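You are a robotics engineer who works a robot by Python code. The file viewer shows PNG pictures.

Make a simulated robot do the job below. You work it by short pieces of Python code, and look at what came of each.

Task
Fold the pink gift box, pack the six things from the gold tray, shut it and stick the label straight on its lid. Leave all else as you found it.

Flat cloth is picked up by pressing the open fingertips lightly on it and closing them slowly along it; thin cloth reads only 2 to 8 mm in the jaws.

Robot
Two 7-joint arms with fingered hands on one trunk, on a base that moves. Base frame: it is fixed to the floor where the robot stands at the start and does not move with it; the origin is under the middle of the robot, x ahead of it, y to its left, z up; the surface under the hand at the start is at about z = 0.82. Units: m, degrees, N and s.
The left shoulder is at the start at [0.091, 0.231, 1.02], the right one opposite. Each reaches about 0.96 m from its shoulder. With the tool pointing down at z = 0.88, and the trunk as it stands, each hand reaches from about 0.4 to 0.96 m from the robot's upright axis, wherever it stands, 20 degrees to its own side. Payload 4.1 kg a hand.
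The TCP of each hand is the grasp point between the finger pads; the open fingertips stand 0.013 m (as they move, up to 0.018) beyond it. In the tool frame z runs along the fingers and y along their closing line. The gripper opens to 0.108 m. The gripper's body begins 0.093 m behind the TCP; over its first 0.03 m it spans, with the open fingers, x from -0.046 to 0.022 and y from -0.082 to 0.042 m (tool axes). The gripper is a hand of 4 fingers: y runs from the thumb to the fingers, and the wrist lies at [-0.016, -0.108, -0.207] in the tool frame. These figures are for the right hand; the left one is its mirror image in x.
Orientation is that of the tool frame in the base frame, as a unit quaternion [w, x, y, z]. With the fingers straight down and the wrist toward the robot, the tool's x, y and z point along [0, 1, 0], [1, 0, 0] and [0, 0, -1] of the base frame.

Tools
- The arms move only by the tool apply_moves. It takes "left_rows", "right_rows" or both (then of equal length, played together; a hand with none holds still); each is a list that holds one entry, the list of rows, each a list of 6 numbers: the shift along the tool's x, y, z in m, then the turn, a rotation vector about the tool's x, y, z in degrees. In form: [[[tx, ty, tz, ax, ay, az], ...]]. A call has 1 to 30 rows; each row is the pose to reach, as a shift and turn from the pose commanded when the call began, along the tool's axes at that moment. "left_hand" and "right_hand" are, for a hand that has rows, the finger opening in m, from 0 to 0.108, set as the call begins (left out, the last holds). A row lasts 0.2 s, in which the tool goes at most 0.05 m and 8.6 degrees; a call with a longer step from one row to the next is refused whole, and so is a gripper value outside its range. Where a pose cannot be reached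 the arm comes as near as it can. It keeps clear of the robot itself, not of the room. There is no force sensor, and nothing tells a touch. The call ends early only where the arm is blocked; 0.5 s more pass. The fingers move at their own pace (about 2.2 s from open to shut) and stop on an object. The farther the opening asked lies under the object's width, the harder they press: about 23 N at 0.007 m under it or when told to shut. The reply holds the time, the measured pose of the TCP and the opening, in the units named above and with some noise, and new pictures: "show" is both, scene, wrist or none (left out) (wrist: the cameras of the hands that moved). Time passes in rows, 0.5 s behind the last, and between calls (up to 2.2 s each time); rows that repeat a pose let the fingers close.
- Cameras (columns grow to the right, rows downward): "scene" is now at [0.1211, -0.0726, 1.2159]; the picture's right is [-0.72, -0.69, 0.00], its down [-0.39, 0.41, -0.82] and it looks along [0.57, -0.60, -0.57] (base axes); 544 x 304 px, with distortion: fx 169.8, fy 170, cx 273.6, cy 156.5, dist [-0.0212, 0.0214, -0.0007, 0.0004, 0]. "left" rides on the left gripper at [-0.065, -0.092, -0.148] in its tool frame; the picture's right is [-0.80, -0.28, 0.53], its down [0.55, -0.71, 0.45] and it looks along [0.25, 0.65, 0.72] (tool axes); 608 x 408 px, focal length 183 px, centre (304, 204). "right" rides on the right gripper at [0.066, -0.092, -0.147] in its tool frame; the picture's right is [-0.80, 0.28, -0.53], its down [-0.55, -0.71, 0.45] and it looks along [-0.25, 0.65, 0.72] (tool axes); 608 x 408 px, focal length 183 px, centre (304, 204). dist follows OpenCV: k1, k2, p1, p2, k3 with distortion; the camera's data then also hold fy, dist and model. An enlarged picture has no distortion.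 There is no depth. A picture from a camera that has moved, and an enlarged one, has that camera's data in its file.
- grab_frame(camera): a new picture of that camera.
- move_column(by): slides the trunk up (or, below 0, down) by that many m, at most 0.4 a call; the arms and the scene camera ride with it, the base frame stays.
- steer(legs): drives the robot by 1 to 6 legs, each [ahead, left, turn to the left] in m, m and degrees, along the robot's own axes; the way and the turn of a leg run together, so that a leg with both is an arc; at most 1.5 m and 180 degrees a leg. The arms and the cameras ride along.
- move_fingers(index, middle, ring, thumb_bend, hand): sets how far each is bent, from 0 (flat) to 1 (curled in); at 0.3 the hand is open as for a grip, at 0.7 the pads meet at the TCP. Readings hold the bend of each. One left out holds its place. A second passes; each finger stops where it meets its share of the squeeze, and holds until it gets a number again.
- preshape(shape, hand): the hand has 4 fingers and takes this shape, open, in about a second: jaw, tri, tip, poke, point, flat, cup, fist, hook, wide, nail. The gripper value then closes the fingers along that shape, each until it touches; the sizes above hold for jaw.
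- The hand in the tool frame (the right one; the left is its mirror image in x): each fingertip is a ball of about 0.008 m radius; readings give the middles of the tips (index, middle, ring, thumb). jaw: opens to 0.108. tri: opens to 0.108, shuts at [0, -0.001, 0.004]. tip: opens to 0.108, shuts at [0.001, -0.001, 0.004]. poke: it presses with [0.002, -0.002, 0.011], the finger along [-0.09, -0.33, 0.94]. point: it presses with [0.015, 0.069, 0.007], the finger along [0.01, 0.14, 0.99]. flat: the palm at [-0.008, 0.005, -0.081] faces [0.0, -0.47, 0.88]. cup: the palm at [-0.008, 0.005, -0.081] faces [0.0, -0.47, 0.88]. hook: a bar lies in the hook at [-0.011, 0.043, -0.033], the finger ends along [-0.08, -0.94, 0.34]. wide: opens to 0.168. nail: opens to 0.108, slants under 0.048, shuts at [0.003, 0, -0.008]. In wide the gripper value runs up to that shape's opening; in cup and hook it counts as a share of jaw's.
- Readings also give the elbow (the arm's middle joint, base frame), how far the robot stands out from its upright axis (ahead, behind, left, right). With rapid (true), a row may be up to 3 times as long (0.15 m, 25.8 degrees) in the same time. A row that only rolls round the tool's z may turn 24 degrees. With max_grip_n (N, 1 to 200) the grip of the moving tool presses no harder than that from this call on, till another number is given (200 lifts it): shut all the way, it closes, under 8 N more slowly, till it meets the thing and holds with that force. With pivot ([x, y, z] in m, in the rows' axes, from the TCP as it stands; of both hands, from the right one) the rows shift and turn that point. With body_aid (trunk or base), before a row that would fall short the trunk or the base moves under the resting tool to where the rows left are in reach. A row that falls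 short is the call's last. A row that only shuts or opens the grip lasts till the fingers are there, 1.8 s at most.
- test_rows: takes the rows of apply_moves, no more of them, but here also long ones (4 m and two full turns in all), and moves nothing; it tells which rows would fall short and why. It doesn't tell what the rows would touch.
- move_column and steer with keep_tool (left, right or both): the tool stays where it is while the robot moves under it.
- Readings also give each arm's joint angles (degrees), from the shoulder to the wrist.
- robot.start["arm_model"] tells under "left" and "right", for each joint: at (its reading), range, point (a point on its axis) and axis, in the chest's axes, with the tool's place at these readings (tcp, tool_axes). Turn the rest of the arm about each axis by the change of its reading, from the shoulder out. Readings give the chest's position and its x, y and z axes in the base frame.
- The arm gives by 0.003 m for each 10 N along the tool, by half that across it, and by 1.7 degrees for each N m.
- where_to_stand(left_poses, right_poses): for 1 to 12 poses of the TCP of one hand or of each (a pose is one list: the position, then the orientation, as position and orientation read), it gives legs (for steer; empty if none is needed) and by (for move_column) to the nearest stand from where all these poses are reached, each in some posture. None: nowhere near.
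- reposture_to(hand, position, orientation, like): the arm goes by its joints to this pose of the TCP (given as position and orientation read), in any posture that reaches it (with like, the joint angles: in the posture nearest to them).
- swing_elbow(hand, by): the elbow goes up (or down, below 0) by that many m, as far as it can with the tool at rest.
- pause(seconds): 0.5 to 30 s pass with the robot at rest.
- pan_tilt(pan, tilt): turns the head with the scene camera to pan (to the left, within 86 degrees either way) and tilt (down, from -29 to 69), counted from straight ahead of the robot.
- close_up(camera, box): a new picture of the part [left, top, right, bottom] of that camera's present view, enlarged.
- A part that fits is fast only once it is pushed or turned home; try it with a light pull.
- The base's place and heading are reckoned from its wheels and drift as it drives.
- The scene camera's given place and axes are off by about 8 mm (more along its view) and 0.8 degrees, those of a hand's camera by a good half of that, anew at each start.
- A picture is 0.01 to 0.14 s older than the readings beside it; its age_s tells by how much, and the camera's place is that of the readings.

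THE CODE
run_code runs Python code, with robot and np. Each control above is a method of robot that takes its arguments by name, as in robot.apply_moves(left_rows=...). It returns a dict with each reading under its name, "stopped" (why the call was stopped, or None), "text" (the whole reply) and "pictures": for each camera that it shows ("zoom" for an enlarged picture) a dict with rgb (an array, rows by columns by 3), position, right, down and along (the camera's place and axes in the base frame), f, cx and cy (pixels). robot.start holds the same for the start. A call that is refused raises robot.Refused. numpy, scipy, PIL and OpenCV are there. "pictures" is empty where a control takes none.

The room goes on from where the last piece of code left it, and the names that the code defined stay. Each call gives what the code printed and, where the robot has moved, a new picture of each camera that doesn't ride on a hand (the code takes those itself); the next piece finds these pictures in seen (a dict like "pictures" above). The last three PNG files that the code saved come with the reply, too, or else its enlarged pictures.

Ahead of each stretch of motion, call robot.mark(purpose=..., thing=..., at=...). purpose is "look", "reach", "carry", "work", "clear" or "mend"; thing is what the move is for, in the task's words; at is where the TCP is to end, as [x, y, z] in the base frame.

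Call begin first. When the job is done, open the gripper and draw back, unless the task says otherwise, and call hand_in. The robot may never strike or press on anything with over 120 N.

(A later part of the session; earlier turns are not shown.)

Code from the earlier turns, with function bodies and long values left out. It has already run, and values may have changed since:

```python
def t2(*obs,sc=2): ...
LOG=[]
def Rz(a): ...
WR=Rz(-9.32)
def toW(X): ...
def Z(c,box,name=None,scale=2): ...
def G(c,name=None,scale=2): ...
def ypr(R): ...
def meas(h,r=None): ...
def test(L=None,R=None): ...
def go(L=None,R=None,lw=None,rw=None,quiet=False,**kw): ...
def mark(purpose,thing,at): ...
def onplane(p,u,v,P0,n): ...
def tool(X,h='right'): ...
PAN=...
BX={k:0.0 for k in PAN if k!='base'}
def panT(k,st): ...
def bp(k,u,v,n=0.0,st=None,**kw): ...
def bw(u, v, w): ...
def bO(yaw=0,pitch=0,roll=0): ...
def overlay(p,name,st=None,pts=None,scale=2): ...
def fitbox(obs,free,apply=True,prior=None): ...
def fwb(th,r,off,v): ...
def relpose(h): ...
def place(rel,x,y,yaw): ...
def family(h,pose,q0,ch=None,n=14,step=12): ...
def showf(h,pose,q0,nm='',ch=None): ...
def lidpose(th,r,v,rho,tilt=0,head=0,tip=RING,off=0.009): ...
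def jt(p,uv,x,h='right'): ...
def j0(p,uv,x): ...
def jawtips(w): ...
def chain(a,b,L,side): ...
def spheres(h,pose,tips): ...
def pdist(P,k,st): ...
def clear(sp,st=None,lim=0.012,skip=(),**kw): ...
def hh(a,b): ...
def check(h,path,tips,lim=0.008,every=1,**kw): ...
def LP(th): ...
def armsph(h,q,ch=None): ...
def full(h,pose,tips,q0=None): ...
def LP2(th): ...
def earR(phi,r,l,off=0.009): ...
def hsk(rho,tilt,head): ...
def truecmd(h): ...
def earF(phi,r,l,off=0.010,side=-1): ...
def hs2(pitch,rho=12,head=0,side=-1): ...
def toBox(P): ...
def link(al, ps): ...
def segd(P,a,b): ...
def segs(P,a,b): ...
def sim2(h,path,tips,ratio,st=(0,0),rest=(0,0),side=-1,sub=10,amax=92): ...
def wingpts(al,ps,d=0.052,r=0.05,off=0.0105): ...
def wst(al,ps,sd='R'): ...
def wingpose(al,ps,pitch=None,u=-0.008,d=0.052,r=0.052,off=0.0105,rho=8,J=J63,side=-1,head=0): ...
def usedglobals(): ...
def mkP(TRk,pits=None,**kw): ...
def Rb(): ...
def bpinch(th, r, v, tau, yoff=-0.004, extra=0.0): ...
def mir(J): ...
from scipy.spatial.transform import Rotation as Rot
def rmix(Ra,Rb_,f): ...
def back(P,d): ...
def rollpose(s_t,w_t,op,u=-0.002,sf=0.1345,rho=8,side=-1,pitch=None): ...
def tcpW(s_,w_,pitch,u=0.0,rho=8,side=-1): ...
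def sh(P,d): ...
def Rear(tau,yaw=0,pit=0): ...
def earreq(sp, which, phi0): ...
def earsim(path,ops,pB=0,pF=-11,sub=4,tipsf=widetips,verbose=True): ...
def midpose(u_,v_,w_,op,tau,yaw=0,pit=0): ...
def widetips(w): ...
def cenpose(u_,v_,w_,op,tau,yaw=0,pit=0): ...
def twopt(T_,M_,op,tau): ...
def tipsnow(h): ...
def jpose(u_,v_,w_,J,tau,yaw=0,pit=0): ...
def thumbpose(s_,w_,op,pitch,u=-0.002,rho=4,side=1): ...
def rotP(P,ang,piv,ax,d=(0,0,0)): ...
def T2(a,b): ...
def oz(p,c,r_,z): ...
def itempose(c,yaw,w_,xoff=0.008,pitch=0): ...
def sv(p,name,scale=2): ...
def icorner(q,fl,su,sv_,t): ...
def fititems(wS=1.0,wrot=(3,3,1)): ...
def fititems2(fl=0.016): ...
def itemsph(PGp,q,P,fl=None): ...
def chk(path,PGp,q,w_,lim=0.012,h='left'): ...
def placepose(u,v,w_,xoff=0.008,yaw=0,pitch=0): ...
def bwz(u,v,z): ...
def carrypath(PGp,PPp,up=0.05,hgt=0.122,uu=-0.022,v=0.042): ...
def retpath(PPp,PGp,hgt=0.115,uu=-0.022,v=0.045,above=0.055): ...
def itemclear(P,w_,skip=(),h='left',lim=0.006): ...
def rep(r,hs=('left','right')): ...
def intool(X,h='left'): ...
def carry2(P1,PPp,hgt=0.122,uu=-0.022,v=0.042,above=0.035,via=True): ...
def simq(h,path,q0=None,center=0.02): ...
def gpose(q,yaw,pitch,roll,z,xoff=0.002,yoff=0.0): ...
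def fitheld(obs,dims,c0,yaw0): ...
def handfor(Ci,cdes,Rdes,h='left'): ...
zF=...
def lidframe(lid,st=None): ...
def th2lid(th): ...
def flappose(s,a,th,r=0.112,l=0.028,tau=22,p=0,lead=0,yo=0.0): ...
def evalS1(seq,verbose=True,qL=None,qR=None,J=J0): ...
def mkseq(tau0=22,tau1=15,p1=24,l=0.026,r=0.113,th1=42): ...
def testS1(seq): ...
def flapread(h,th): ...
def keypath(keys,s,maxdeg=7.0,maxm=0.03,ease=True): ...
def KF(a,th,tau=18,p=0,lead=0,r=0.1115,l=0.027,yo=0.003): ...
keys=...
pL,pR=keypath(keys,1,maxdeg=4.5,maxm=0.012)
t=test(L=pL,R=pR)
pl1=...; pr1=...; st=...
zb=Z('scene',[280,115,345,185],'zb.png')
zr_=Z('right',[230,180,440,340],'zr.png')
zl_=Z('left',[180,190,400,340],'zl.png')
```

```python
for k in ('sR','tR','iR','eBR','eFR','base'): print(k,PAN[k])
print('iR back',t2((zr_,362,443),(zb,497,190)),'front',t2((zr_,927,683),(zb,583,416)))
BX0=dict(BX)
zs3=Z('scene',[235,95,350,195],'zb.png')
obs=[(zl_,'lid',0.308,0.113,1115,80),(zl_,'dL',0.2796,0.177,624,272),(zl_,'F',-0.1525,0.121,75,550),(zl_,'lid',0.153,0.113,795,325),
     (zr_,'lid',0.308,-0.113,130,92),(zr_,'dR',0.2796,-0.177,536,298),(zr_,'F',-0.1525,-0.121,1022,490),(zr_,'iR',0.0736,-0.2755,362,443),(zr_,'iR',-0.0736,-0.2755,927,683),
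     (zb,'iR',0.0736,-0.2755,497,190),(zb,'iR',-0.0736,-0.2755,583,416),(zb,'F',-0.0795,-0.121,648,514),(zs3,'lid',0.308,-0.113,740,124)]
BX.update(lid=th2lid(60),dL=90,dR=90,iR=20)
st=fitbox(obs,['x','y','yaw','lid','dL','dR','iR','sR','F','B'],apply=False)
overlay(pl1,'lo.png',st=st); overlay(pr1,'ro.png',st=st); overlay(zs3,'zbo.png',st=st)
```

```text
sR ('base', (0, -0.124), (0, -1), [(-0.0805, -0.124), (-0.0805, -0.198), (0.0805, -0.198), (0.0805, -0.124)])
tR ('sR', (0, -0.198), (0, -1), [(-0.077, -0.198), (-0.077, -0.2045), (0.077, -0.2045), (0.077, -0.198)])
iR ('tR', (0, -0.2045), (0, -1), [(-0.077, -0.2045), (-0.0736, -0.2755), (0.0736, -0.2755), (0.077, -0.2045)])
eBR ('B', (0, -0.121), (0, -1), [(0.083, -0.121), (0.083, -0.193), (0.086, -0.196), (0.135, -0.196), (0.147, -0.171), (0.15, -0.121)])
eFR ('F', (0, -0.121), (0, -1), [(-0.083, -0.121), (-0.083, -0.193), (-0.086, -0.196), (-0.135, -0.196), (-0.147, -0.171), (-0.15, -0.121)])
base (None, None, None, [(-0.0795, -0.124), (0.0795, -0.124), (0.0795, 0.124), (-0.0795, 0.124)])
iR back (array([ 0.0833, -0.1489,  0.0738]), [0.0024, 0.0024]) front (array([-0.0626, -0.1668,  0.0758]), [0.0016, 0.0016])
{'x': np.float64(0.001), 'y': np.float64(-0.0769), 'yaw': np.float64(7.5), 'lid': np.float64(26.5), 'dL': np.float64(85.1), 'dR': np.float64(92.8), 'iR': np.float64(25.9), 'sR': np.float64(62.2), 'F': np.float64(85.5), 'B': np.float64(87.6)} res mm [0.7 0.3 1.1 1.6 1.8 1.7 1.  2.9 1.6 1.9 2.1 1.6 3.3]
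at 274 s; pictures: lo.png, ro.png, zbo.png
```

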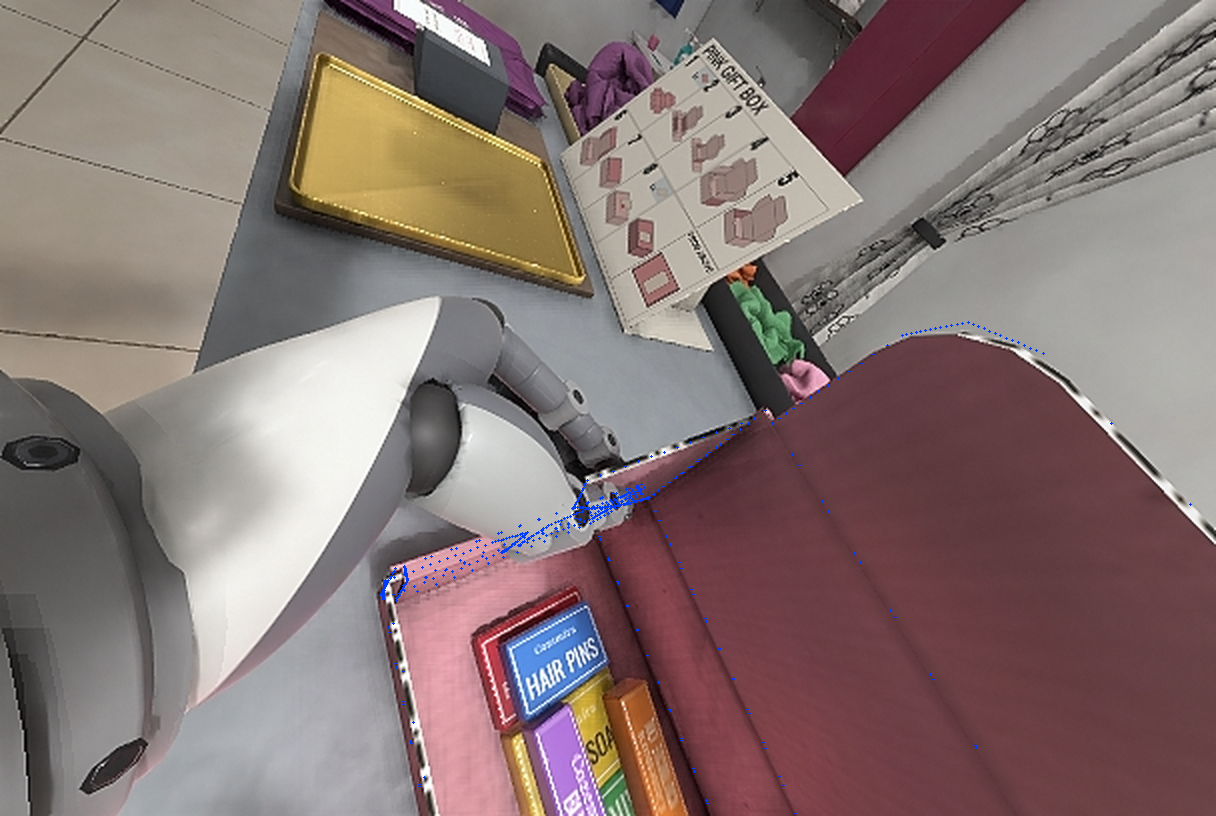

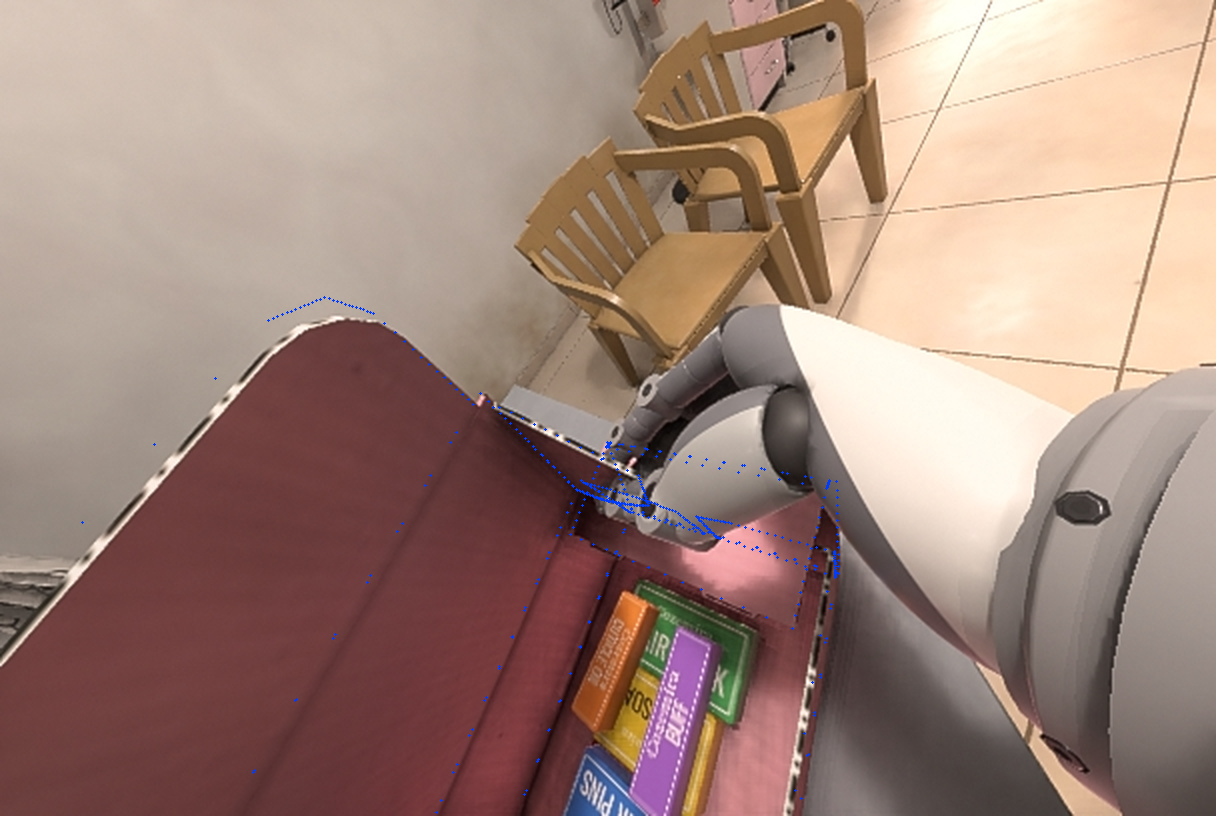

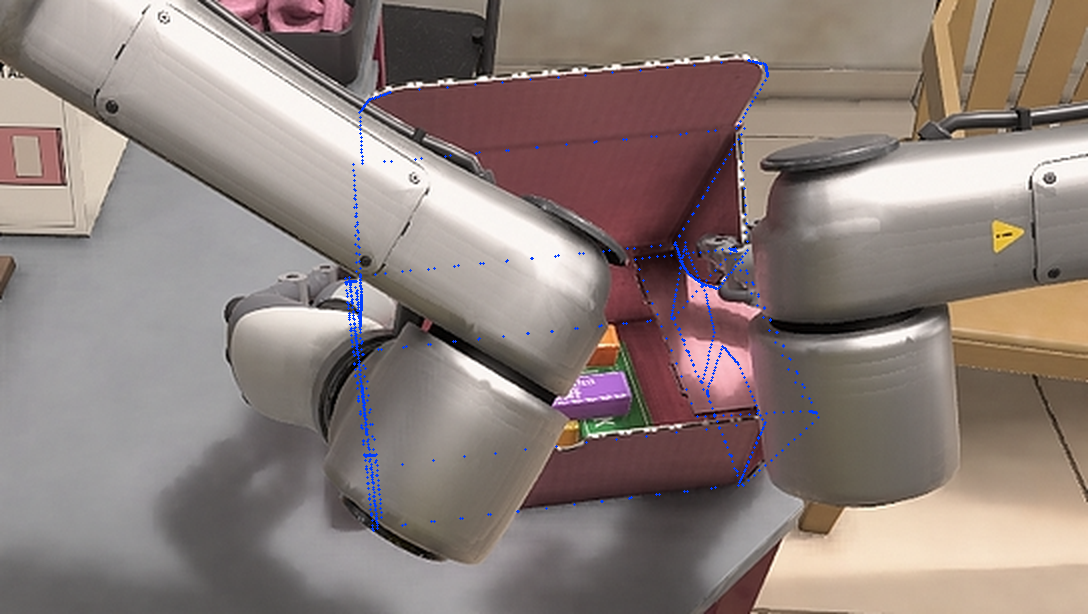

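```python
BX.update(st)
def q2R(q): return Rot.from_quat([q[1],q[2],q[3],q[0]]).as_matrix()
for i,r in enumerate(LOG):
    if 95<r['clock']<186:
        out='%d t%.0f '%(i,r['clock'])
        for h in('left','right'):
            p=toW(r[h+'_position']); Rm=WR.T@q2R(r[h+'_orientation'])
            out+='| %s %s %s w%.3f %s '%(h[0],np.round(p,3).tolist(),np.round(ypr(Rm)).astype(int).tolist(),r[h+'_grip_width'],r[h+'_shape'][:4])
        print(out)
```

```text
34 t97 | l [-0.039, -0.096, 0.001] [-45, -7, 0] w0.000 flat | r [-0.032, -0.269, 0.045] [7, -2, 0] w0.053 jaw 
35 t98 | l [-0.039, -0.097, 0.0] [-45, -7, 0] w0.000 flat | r [-0.036, -0.251, 0.043] [7, -2, 0] w0.037 jaw 
36 t107 | l [-0.038, -0.097, 0.001] [-45, -7, 0] w0.000 flat | r [0.039, -0.417, -0.066] [-87, -78, 8] w0.064 jaw 
37 t110 | l [-0.039, -0.096, 0.0] [-45, -7, 0] w0.000 flat | r [0.035, -0.301, 0.09] [-88, -78, 8] w0.067 jaw 
38 t113 | l [-0.039, -0.096, 0.0] [-45, -7, 0] w0.000 flat | r [0.035, -0.26, 0.077] [-87, -32, 8] w0.066 jaw 
39 t116 | l [0.044, 0.056, 0.136] [-4, -22, -32] w0.000 flat | r [0.035, -0.26, 0.078] [-87, -32, 8] w0.067 jaw 
40 t117 | l [0.044, 0.056, 0.136] [-4, -22, -32] w0.105 jaw | r [0.035, -0.26, 0.078] [-87, -32, 8] w0.067 jaw 
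41 t120 | l [0.136, -0.039, 0.048] [47, -54, -44] w0.030 jaw | r [0.035, -0.26, 0.077] [-87, -32, 8] w0.066 jaw 
42 t125 | l [0.105, -0.04, 0.059] [6, -3, -59] w0.000 jaw | r [0.035, -0.258, 0.075] [-88, -32, 8] w0.066 jaw 
43 t127 | l [0.097, -0.041, 0.059] [-1, 4, -59] w0.000 jaw | r [0.033, -0.256, 0.05] [-86, -19, 8] w0.057 jaw 
44 t129 | l [0.097, -0.04, 0.058] [-1, 4, -59] w0.000 jaw | r [0.031, -0.278, 0.036] [-86, -5, 8] w0.028 jaw 
45 t130 | l [0.099, -0.039, 0.058] [0, 4, -59] w0.000 jaw | r [0.03, -0.281, 0.035] [-86, -5, 8] w0.005 jaw 
46 t132 | l [0.099, 0.033, 0.059] [0, 4, -59] w0.000 jaw | r [0.034, -0.209, 0.035] [-86, -5, 8] w0.004 jaw 
47 t133 | l [0.101, 0.034, 0.057] [0, 4, -59] w0.146 wide | r [0.035, -0.209, 0.034] [-85, -5, 8] w0.004 jaw 
48 t136 | l [-0.043, 0.061, 0.046] [9, -8, -35] w0.168 wide | r [0.033, -0.209, 0.036] [-85, -5, 8] w0.003 jaw 
49 t141 | l [-0.01, 0.062, 0.047] [10, 0, -35] w0.142 wide | r [0.034, -0.208, 0.034] [-85, -5, 8] w0.002 jaw 
50 t143 | l [-0.016, 0.06, 0.047] [13, 0, -35] w0.084 wide | r [0.034, -0.208, 0.034] [-85, -5, 8] w0.003 jaw 
51 t145 | l [-0.012, 0.014, 0.045] [16, 0, -40] w0.057 wide | r [0.034, -0.208, 0.034] [-85, -5, 8] w0.003 jaw 
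52 t146 | l [-0.008, 0.008, 0.049] [16, 0, -40] w0.058 wide | r [0.034, -0.208, 0.034] [-85, -5, 8] w0.003 jaw 
53 t153 | l [-0.008, 0.007, 0.047] [16, 0, -40] w0.058 wide | r [0.034, -0.208, 0.034] [-85, -5, 8] w0.004 jaw 
54 t154 | l [-0.022, 0.073, 0.07] [22, -6, -41] w0.060 wide | r [0.035, -0.209, 0.033] [-85, -5, 8] w0.004 jaw 
55 t158 | l [-0.051, 0.224, 0.046] [101, -60, -4] w0.011 wide | r [0.034, -0.211, 0.029] [-89, -31, 6] w0.003 jaw 
56 t160 | l [0.0, 0.167, 0.047] [95, -67, -4] w0.011 wide | r [0.035, -0.21, 0.032] [-86, -11, 7] w0.002 jaw 
57 t162 | l [0.0, 0.167, 0.047] [95, -67, -4] w0.011 wide | r [0.032, -0.202, 0.039] [-86, -11, 7] w0.024 jaw 
58 t166 | l [-0.001, 0.167, 0.046] [95, -67, -4] w0.011 wide | r [0.018, -0.114, 0.015] [17, 0, 3] w0.041 jaw 
59 t170 | l [0.008, 0.073, 0.092] [96, -71, -5] w0.065 wide | r [0.017, -0.115, 0.016] [18, 0, 3] w0.038 jaw 
60 t173 | l [0.01, 0.035, 0.052] [96, -20, -7] w0.044 wide | r [0.018, -0.115, 0.016] [17, 0, 3] w0.040 jaw 
61 t175 | l [0.003, 0.05, 0.037] [96, -8, -7] w0.023 wide | r [0.017, -0.115, 0.016] [18, 0, 3] w0.040 jaw 
62 t177 | l [0.003, 0.053, 0.038] [97, -16, -7] w0.012 wide | r [0.018, -0.113, 0.017] [18, 1, 3] w0.041 jaw 
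63 t178 | l [0.005, 0.04, 0.02] [96, -5, -7] w0.032 wide | r [0.019, -0.113, 0.016] [18, 1, 3] w0.041 jaw 
64 t180 | l [0.003, 0.052, 0.021] [96, -6, -7] w0.011 wide | r [0.019, -0.113, 0.016] [18, 1, 3] w0.041 jaw 
65 t182 | l [0.004, 0.051, 0.019] [96, -4, -7] w0.012 wide | r [0.019, -0.113, 0.017] [18, 1, 3] w0.038 jaw 
66 t183 | l [0.003, 0.052, 0.016] [96, -4, -7] w0.013 wide | r [0.019, -0.114, 0.016] [18, 0, 3] w0.039 jaw 
67 t185 | l [0.004, 0.052, 0.018] [96, -5, -7] w0.045 wide | r [0.019, -0.113, 0.015] [18, 0, 3] w0.039 jaw 
at 274 s; pictures: none, as the robot has not moved
```

```python
def toBox0(X,st): return Rz(st['yaw']).T@(X-np.array([st['x'],st['y'],0]))
st0=dict(BX0); st0['y']+=0.0008; st0['x']-=0.0005
print('right foot',[np.round(toBox0(oz(zF,*c,0.003),st0),4) for c in ((828,5),(980,172),(1128,343))])
print('left foot',[np.round(toBox0(oz(zF,*c,0.003),st0),4) for c in ((239,525),(237,690),(238,810))])
print('right top',[np.round(toBox0(oz(zF,*c,0.0765),st0),4) for c in ((925,0),(1216,240),(1030,0),(1216,155))])
sv(zF,'zC.png')
print('now: green',[np.round(toBox(oz(zr_,*c,0.021)),4) for c in ((533,557),(833,695))],'purple',[np.round(toBox(oz(zr_,*c,0.042)),4) for c in ((628,681),(722,724))],'orange',[np.round(toBox(oz(zr_,*c,0.043)),4) for c in ((490,588),(552,620))])
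print('red',[np.round(toBox(oz(zl_,*c,0.016)),4) for c in ((313,708),(600,560))],'blue',[np.round(toBox(oz(zl_,*c,0.030)),4) for c in ((400,720),(625,600))])
print('left foot now',[np.round(toBox(oz(zl_,*c,0.003)),4) for c in ((106,609),(250,553),(415,490))],'left top now',[np.round(toBox(oz(zl_,*c,0.0765)),4) for c in ((131,545),(390,452),(125,503),(345,425))])
th=180-BX['B']-BX['lid']; print(th); print(flapread('left',th)); print(flapread('right',th))
```

```text
right foot [array([ 0.0682, -0.1167,  0.003 ]), array([-0.0046, -0.1167,  0.003 ]), array([-0.0525, -0.1157,  0.003 ])]
left foot [array([0.0272, 0.1169, 0.003 ]), array([-0.0212,  0.1169,  0.003 ]), array([-0.0497,  0.1161,  0.003 ])]
right top [array([-0.0214, -0.1155,  0.0765]), array([-0.076 , -0.1179,  0.0765]), array([-0.033 , -0.1251,  0.0765]), array([-0.0675, -0.1247,  0.0765])]
now: green [array([ 0.037 , -0.0738,  0.021 ]), array([-0.0484, -0.0733,  0.021 ])] purple [array([-0.0093, -0.0576,  0.042 ]), array([-0.0326, -0.0585,  0.042 ])] orange [array([ 0.034 , -0.0624,  0.043 ]), array([ 0.0138, -0.0622,  0.043 ])]
red [array([-0.042 ,  0.0784,  0.016 ]), array([0.0358, 0.0781, 0.016 ])] blue [array([-0.0297,  0.069 ,  0.03  ]), array([0.0308, 0.0678, 0.03  ])]
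left foot now [array([-0.0738,  0.1152,  0.003 ]), array([-0.0434,  0.1148,  0.003 ]), array([-0.0012,  0.114 ,  0.003 ])] left top now [array([-0.078 ,  0.1174,  0.0765]), array([-0.0324,  0.1169,  0.0765]), array([-0.0775,  0.1243,  0.0765]), array([-0.0392,  0.1247,  0.0765])]
65.90704017121179
[[ 0.0897  0.0106  0.0399]
 [ 0.077   0.0131  0.0531]
 [ 0.0712  0.0123  0.0676]
 [ 0.0898 -0.0013  0.0471]]
[[ 0.0921  0.0047  0.0399]
 [ 0.0773  0.0041  0.0535]
 [ 0.0736  0.0037  0.0698]
 [ 0.0913 -0.0098  0.0467]]
at 274 s; pictures: zC.png
```

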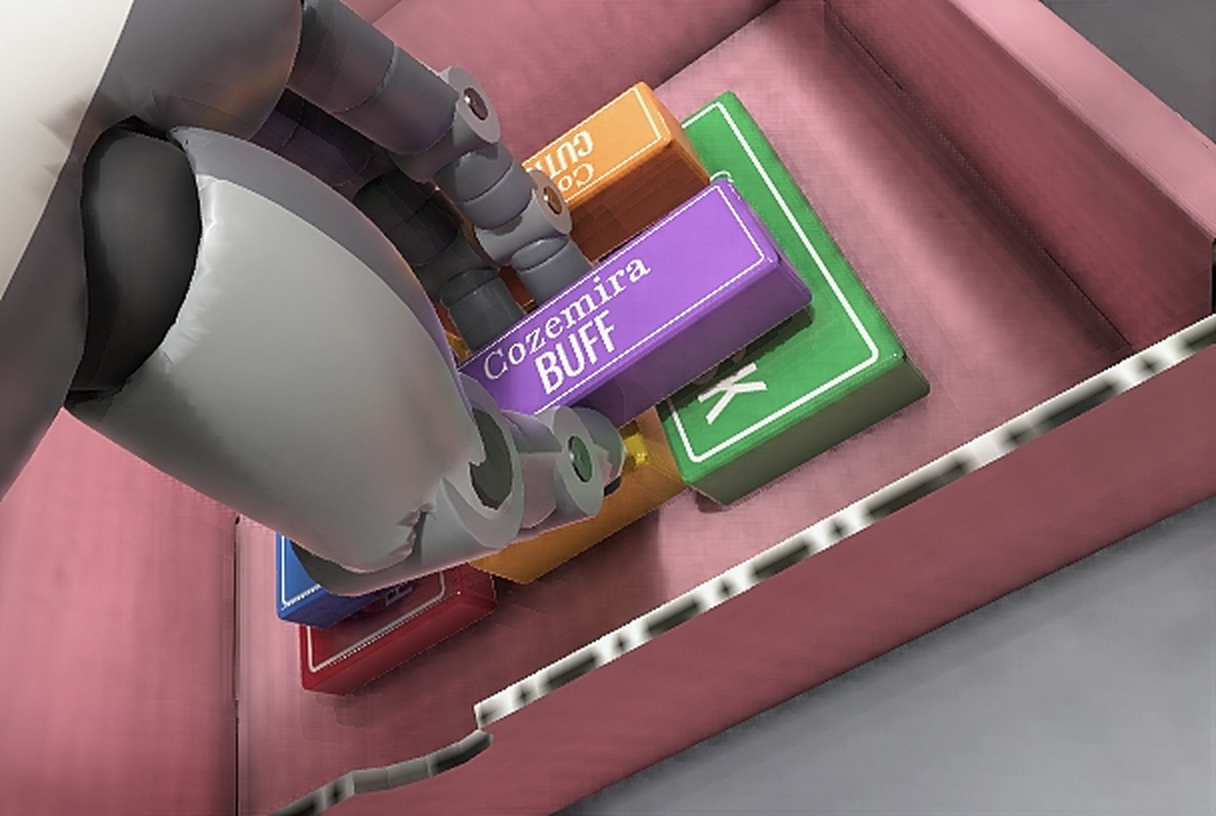

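```python
o,er,ev,nn=lidframe(BX['lid'])
ML,MR=meas('left'),meas('right')
angs=[1.5,5,10,15,20,25,30,34,36]
def raise_(P,a): 
    Q=rotP(P,a,o,ev); d=Q[0]-o; d=d-ev*(d@ev); return (Q[0]-d/np.linalg.norm(d)*0.001,Q[1])
pL=[raise_(ML,a) for a in angs]; pR=[raise_(MR,a) for a in angs]
print(np.round(toBox(pL[-1][0]),3),np.round(toBox(pR[-1][0]),3),ypr(pL[-1][1]),ypr(pR[-1][1]))
t=test(L=pL,R=pR)
if 'short' not in t['text']:
    mark('mend',"gift box lid",pL[-1][0]); go(L=pL,R=pR)
    st=dict(BX); st['lid']-=36
    pl1=G('left'); pr1=G('right'); overlay(pl1,'lo.png',st=st); overlay(pr1,'ro.png',st=st); zb=Z('scene',[235,95,350,195],'zb.png')
```

```text
[0.055 0.123 0.171] [ 0.054 -0.114  0.172] [101.3 -22.9 -24.6] [-87.5 -21.1  24.4]
every row is in reach
left fingertips at the last pose, as now bent (base frame): [[0.603, -0.536, 0.99], [0.588, -0.534, 0.981], [0.571, -0.534, 0.978], [0.596, -0.549, 0.992]]
right fingertips at the last pose, as now bent (base frame): [[0.597, -0.778, 0.992], [0.581, -0.777, 0.981], [0.564, -0.775, 0.98], [0.59, -0.764, 0.993]]
t 276.7 stopped None chest z 1.1906
  l [0.0398 0.0524 0.1719] [100.6 -22.1 -24.6] err mm [0.5 0.5 1.2] deg 0.8 w 0.0 wide [0.71, 0.7, 0.71, 0.68]
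     tips [[-0.0068, 0.0017, 0.003], [0.0112, 0.0058, 0.0038], [0.0284, 0.0052, 0.0003], [-0.0003, -0.0107, 0.0031]] q [101.1, 39.2, -94.6, 92.4, -100.3, 85.0, -2.2] elb [-0.16  0.31  0.49]
  r [ 0.0718 -0.1846  0.1731] [-86.9 -20.2  24.5] err mm [ 2.2 -2.2  0.7] deg 0.8 w 0.0001 jaw [0.71, 0.7, 0.71, 0.68]
     tips [[0.0072, 0.0042, 0.003], [-0.0115, 0.0065, 0.0052], [-0.0273, 0.0046, -0.0006], [0.0011, -0.01, 0.0032]] q [88.6, 55.4, -82.0, 96.5, -111.1, 84.0, -27.3] elb [-0.2  -0.45  0.45]
at 277 s; pictures: scene, lo.png, ro.png, zb.png
```

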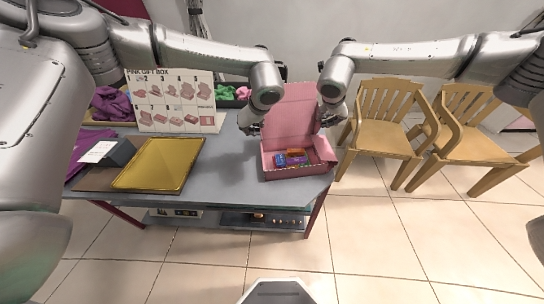

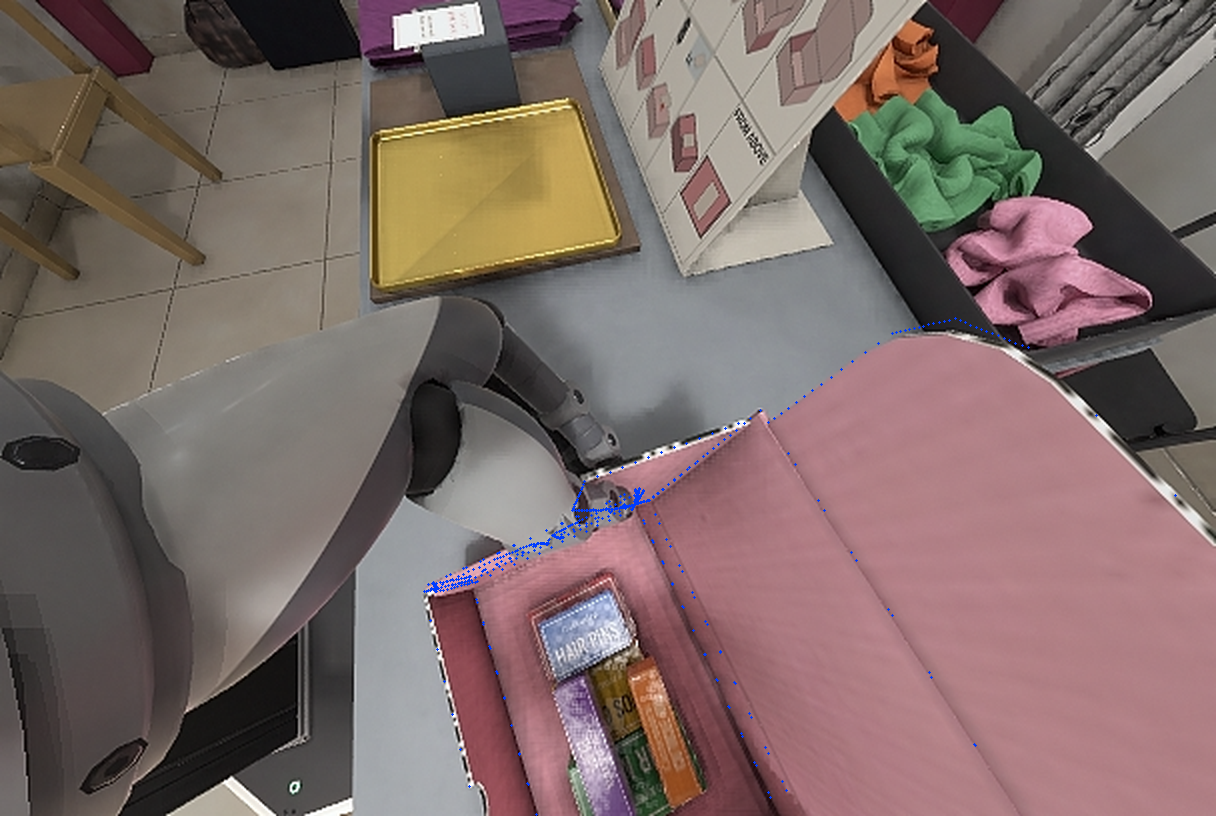

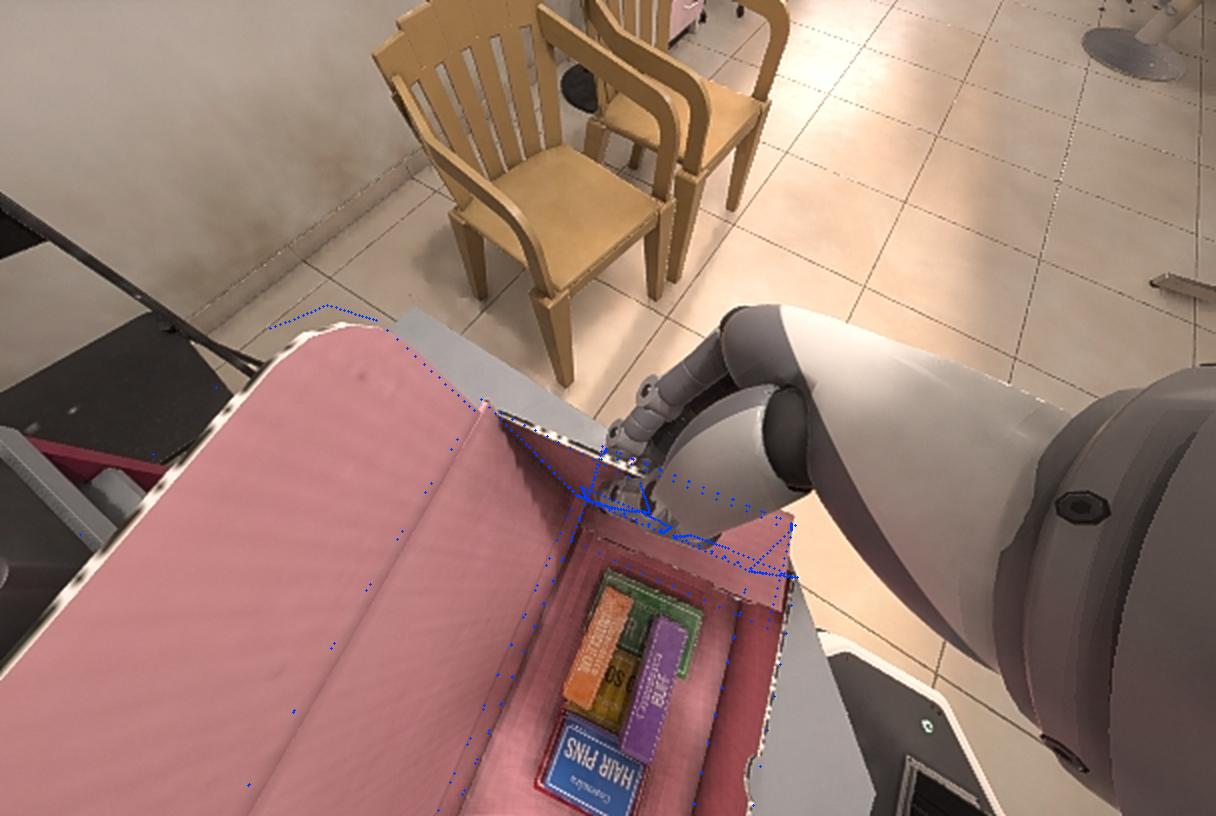

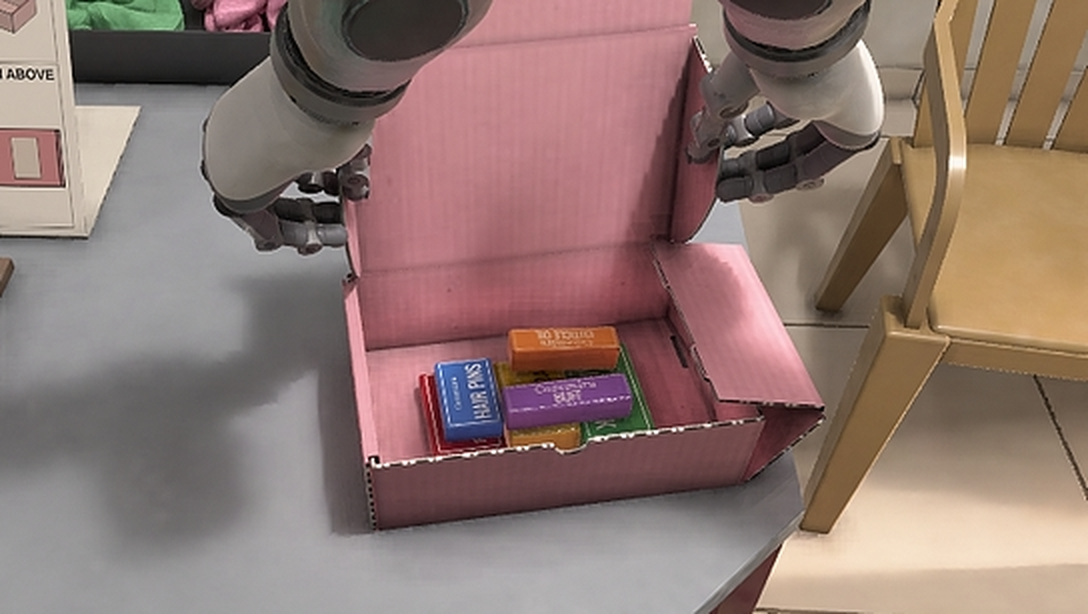

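```python
zb=Z('scene',[290,125,345,180],'zb.png'); zr_=Z('right',[260,220,420,400],'zr.png'); zl_=Z('left',[200,220,400,408],'zl.png')
```

```text
at 277 s; pictures: zb.png, zr.png, zl.png
```

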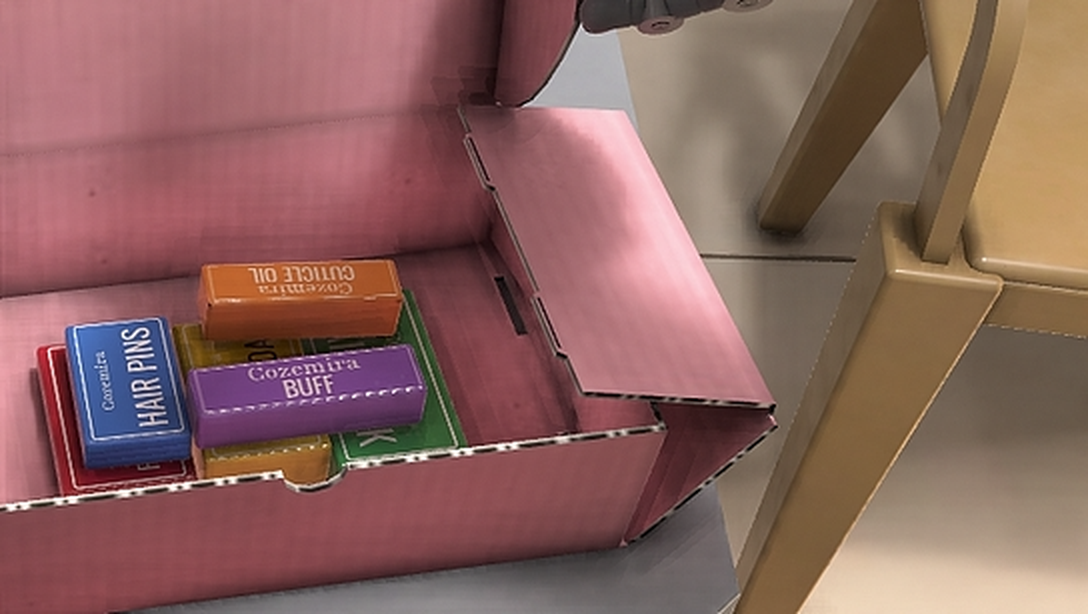

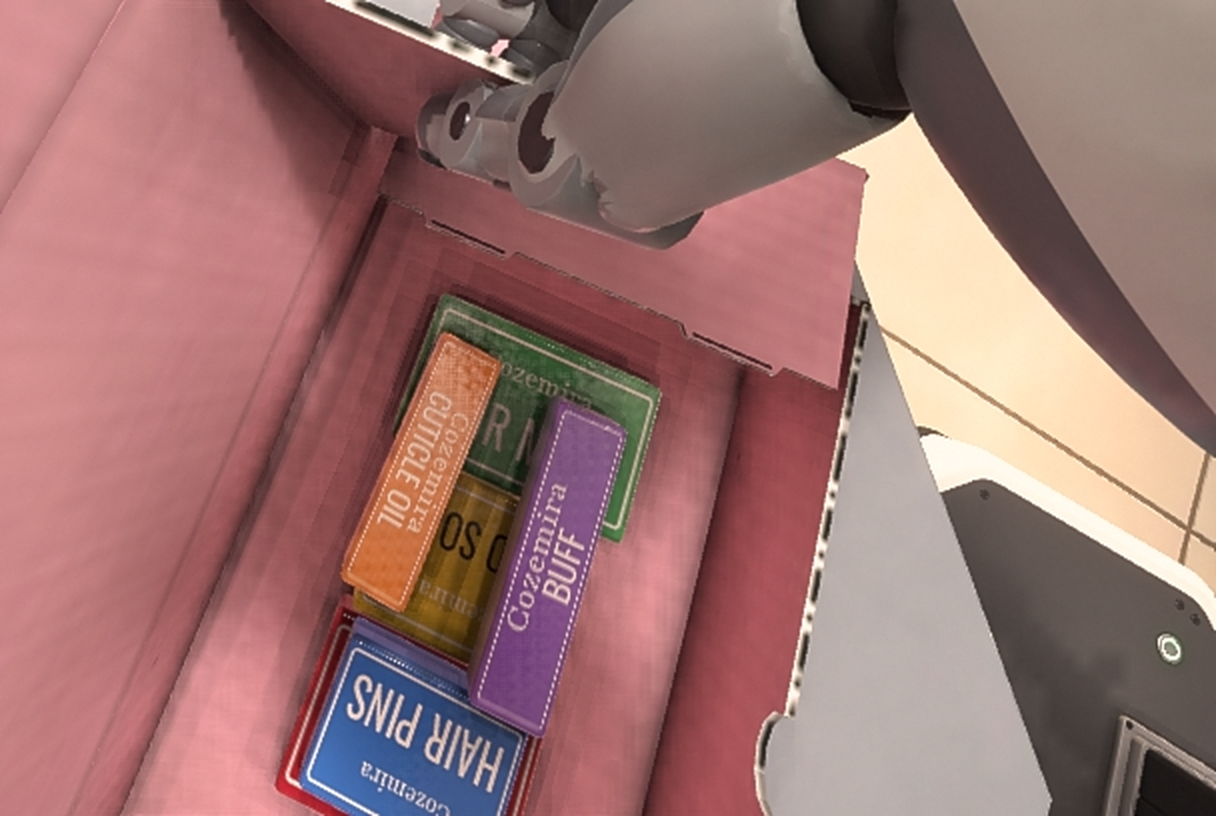

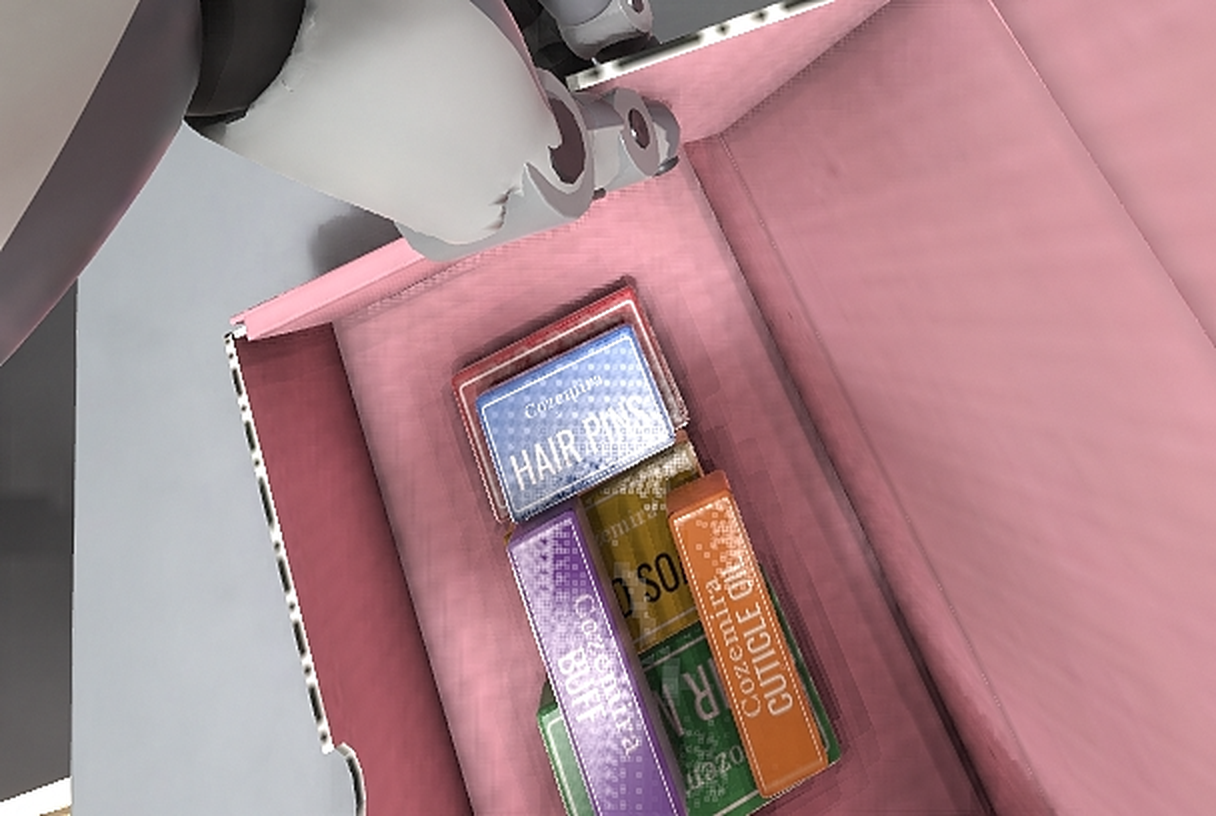

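```python
zs3=Z('scene',[235,95,350,195])
BX['lid']-=36
obs=[(zb,'iR',0.0736,-0.2755,459,109),(zb,'iR',-0.0736,-0.2755,581,392),(zb,'iR',0.077,-0.2045,624,111),(zb,'iR',-0.077,-0.2045,774,404),(zb,'sR',-0.0805,-0.198,777,426),(zb,'F',-0.1525,-0.121,665,428),(zb,'F',-0.0795,-0.121,622,545),
 (zr_,'iR',0.0736,-0.2755,385,197),(zr_,'iR',-0.0736,-0.2755,836,388),(zr_,'iR',-0.077,-0.2045,866,175),(zr_,'F',-0.1525,-0.121,866,303),
 (zl_,'F',-0.1525,0.121,229,335),(zl_,'lid',0.153,0.113,720,133),(pl1,'lid',0.308,0.113,761,412),(pr1,'lid',0.308,-0.113,486,402),(pl1,'dL',0.2796,0.177,586,478),(pr1,'dR',0.2796,-0.177,641,473),
 (zs3,'F',-0.1525,0.121,370,465),(zs3,'F',-0.0795,0.121,376,529),(zs3,'lid',0.308,-0.113,693,26)]
st=fitbox(obs,['x','y','yaw','lid','dL','dR','iR','tR','sR','F','B'])
G_={'green':(zr_,0.021,((447,295),(661,387),(620,541))),'purple':(zr_,0.042,((560,400),(628,429),(543,738),(475,700))),'orange':(zr_,0.043,((443,332),(502,362),(402,612),(342,580))),'red':(zl_,0.016,((452,380),(632,282))),'blue':(zl_,0.030,((475,397),(630,323),(680,437),(513,523)))}
for k,(p__,z,cs) in G_.items(): print(k,[np.round(toBox(oz(p__,*c,z)),4)[:2].tolist() for c in cs])
print('scene: green',np.round(toBox(oz(zb,413,291,0.021)),4),'purple',np.round(toBox(oz(zb,412,345,0.042)),4),np.round(toBox(oz(zb,190,370,0.042)),4),'orange',np.round(toBox(oz(zb,393,260,0.043)),4))
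print('slot',[np.round(toBox(oz(zb,*c,0.003)),4) for c in ((494,278),(503,276),(516,335),(529,333))])
overlay(zb,'zbo.png')
```

```text
{'x': np.float64(0.0014), 'y': np.float64(-0.0776), 'yaw': np.float64(7.7), 'lid': np.float64(-6.9), 'dL': np.float64(83.6), 'dR': np.float64(89.7), 'iR': np.float64(79.3), 'tR': np.float64(28.3), 'sR': np.float64(59.9), 'F': np.float64(87.7), 'B': np.float64(85.8)} res mm [1.2 1.4 0.7 1.8 1.7 1.2 2.2 5.5 1.6 0.5 1.3 2.1 1.5 0.4 2.9 1.  0.1 2.1 2.2 3.4]
green [[0.0372, -0.073], [-0.0455, -0.074], [-0.0457, -0.0246]]
purple [[-0.0091, -0.0578], [-0.0329, -0.0583], [-0.0331, 0.0265], [-0.0113, 0.0257]]
orange [[0.035, -0.0621], [0.013, -0.0611], [0.0174, 0.014], [0.0378, 0.0135]]
red [[-0.0389, 0.0763], [0.0364, 0.0793]]
blue [[-0.0295, 0.0686], [0.0306, 0.0676], [0.0318, 0.0279], [-0.0307, 0.0282]]
scene: green [ 0.0419 -0.0731  0.021 ] purple [-0.004  -0.0579  0.042 ] [-0.0038  0.0262  0.042 ] orange [ 0.0394 -0.0617  0.043 ]
slot [array([ 0.0603, -0.1145,  0.003 ]), array([ 0.0609, -0.1185,  0.003 ]), array([ 0.0282, -0.1142,  0.003 ]), array([ 0.0285, -0.1196,  0.003 ])]
at 277 s; pictures: zbo.png
```

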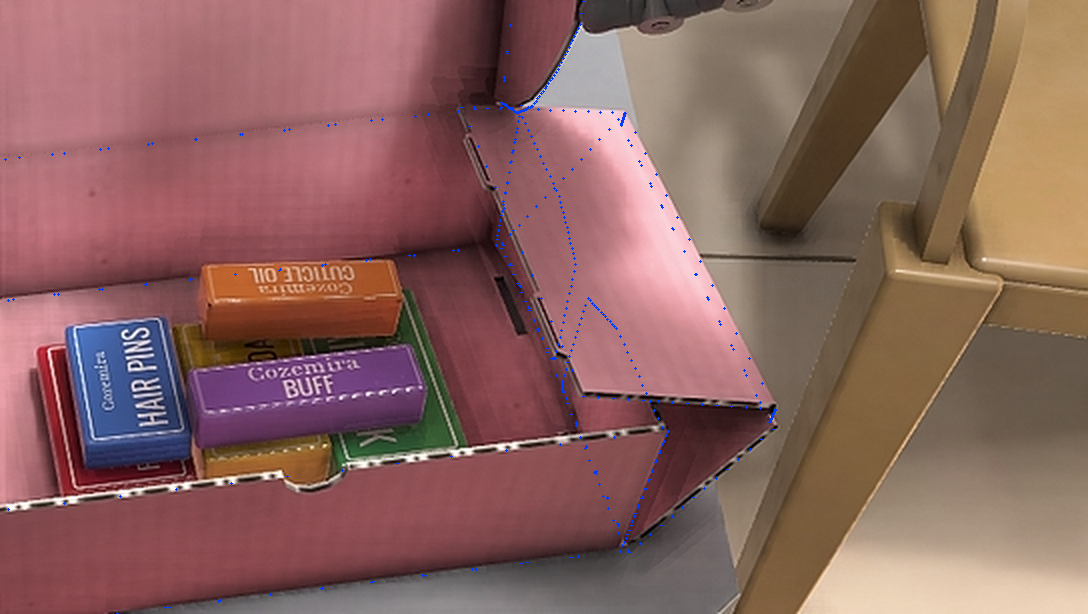

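```python
zp=Z('scene',[255,158,285,180],'zb.png'); overlay(zp,'zbo.png'); zq=Z('left',[200,270,270,320],'zl.png')
```

```text
at 277 s; pictures: zb.png, zbo.png, zl.png
```

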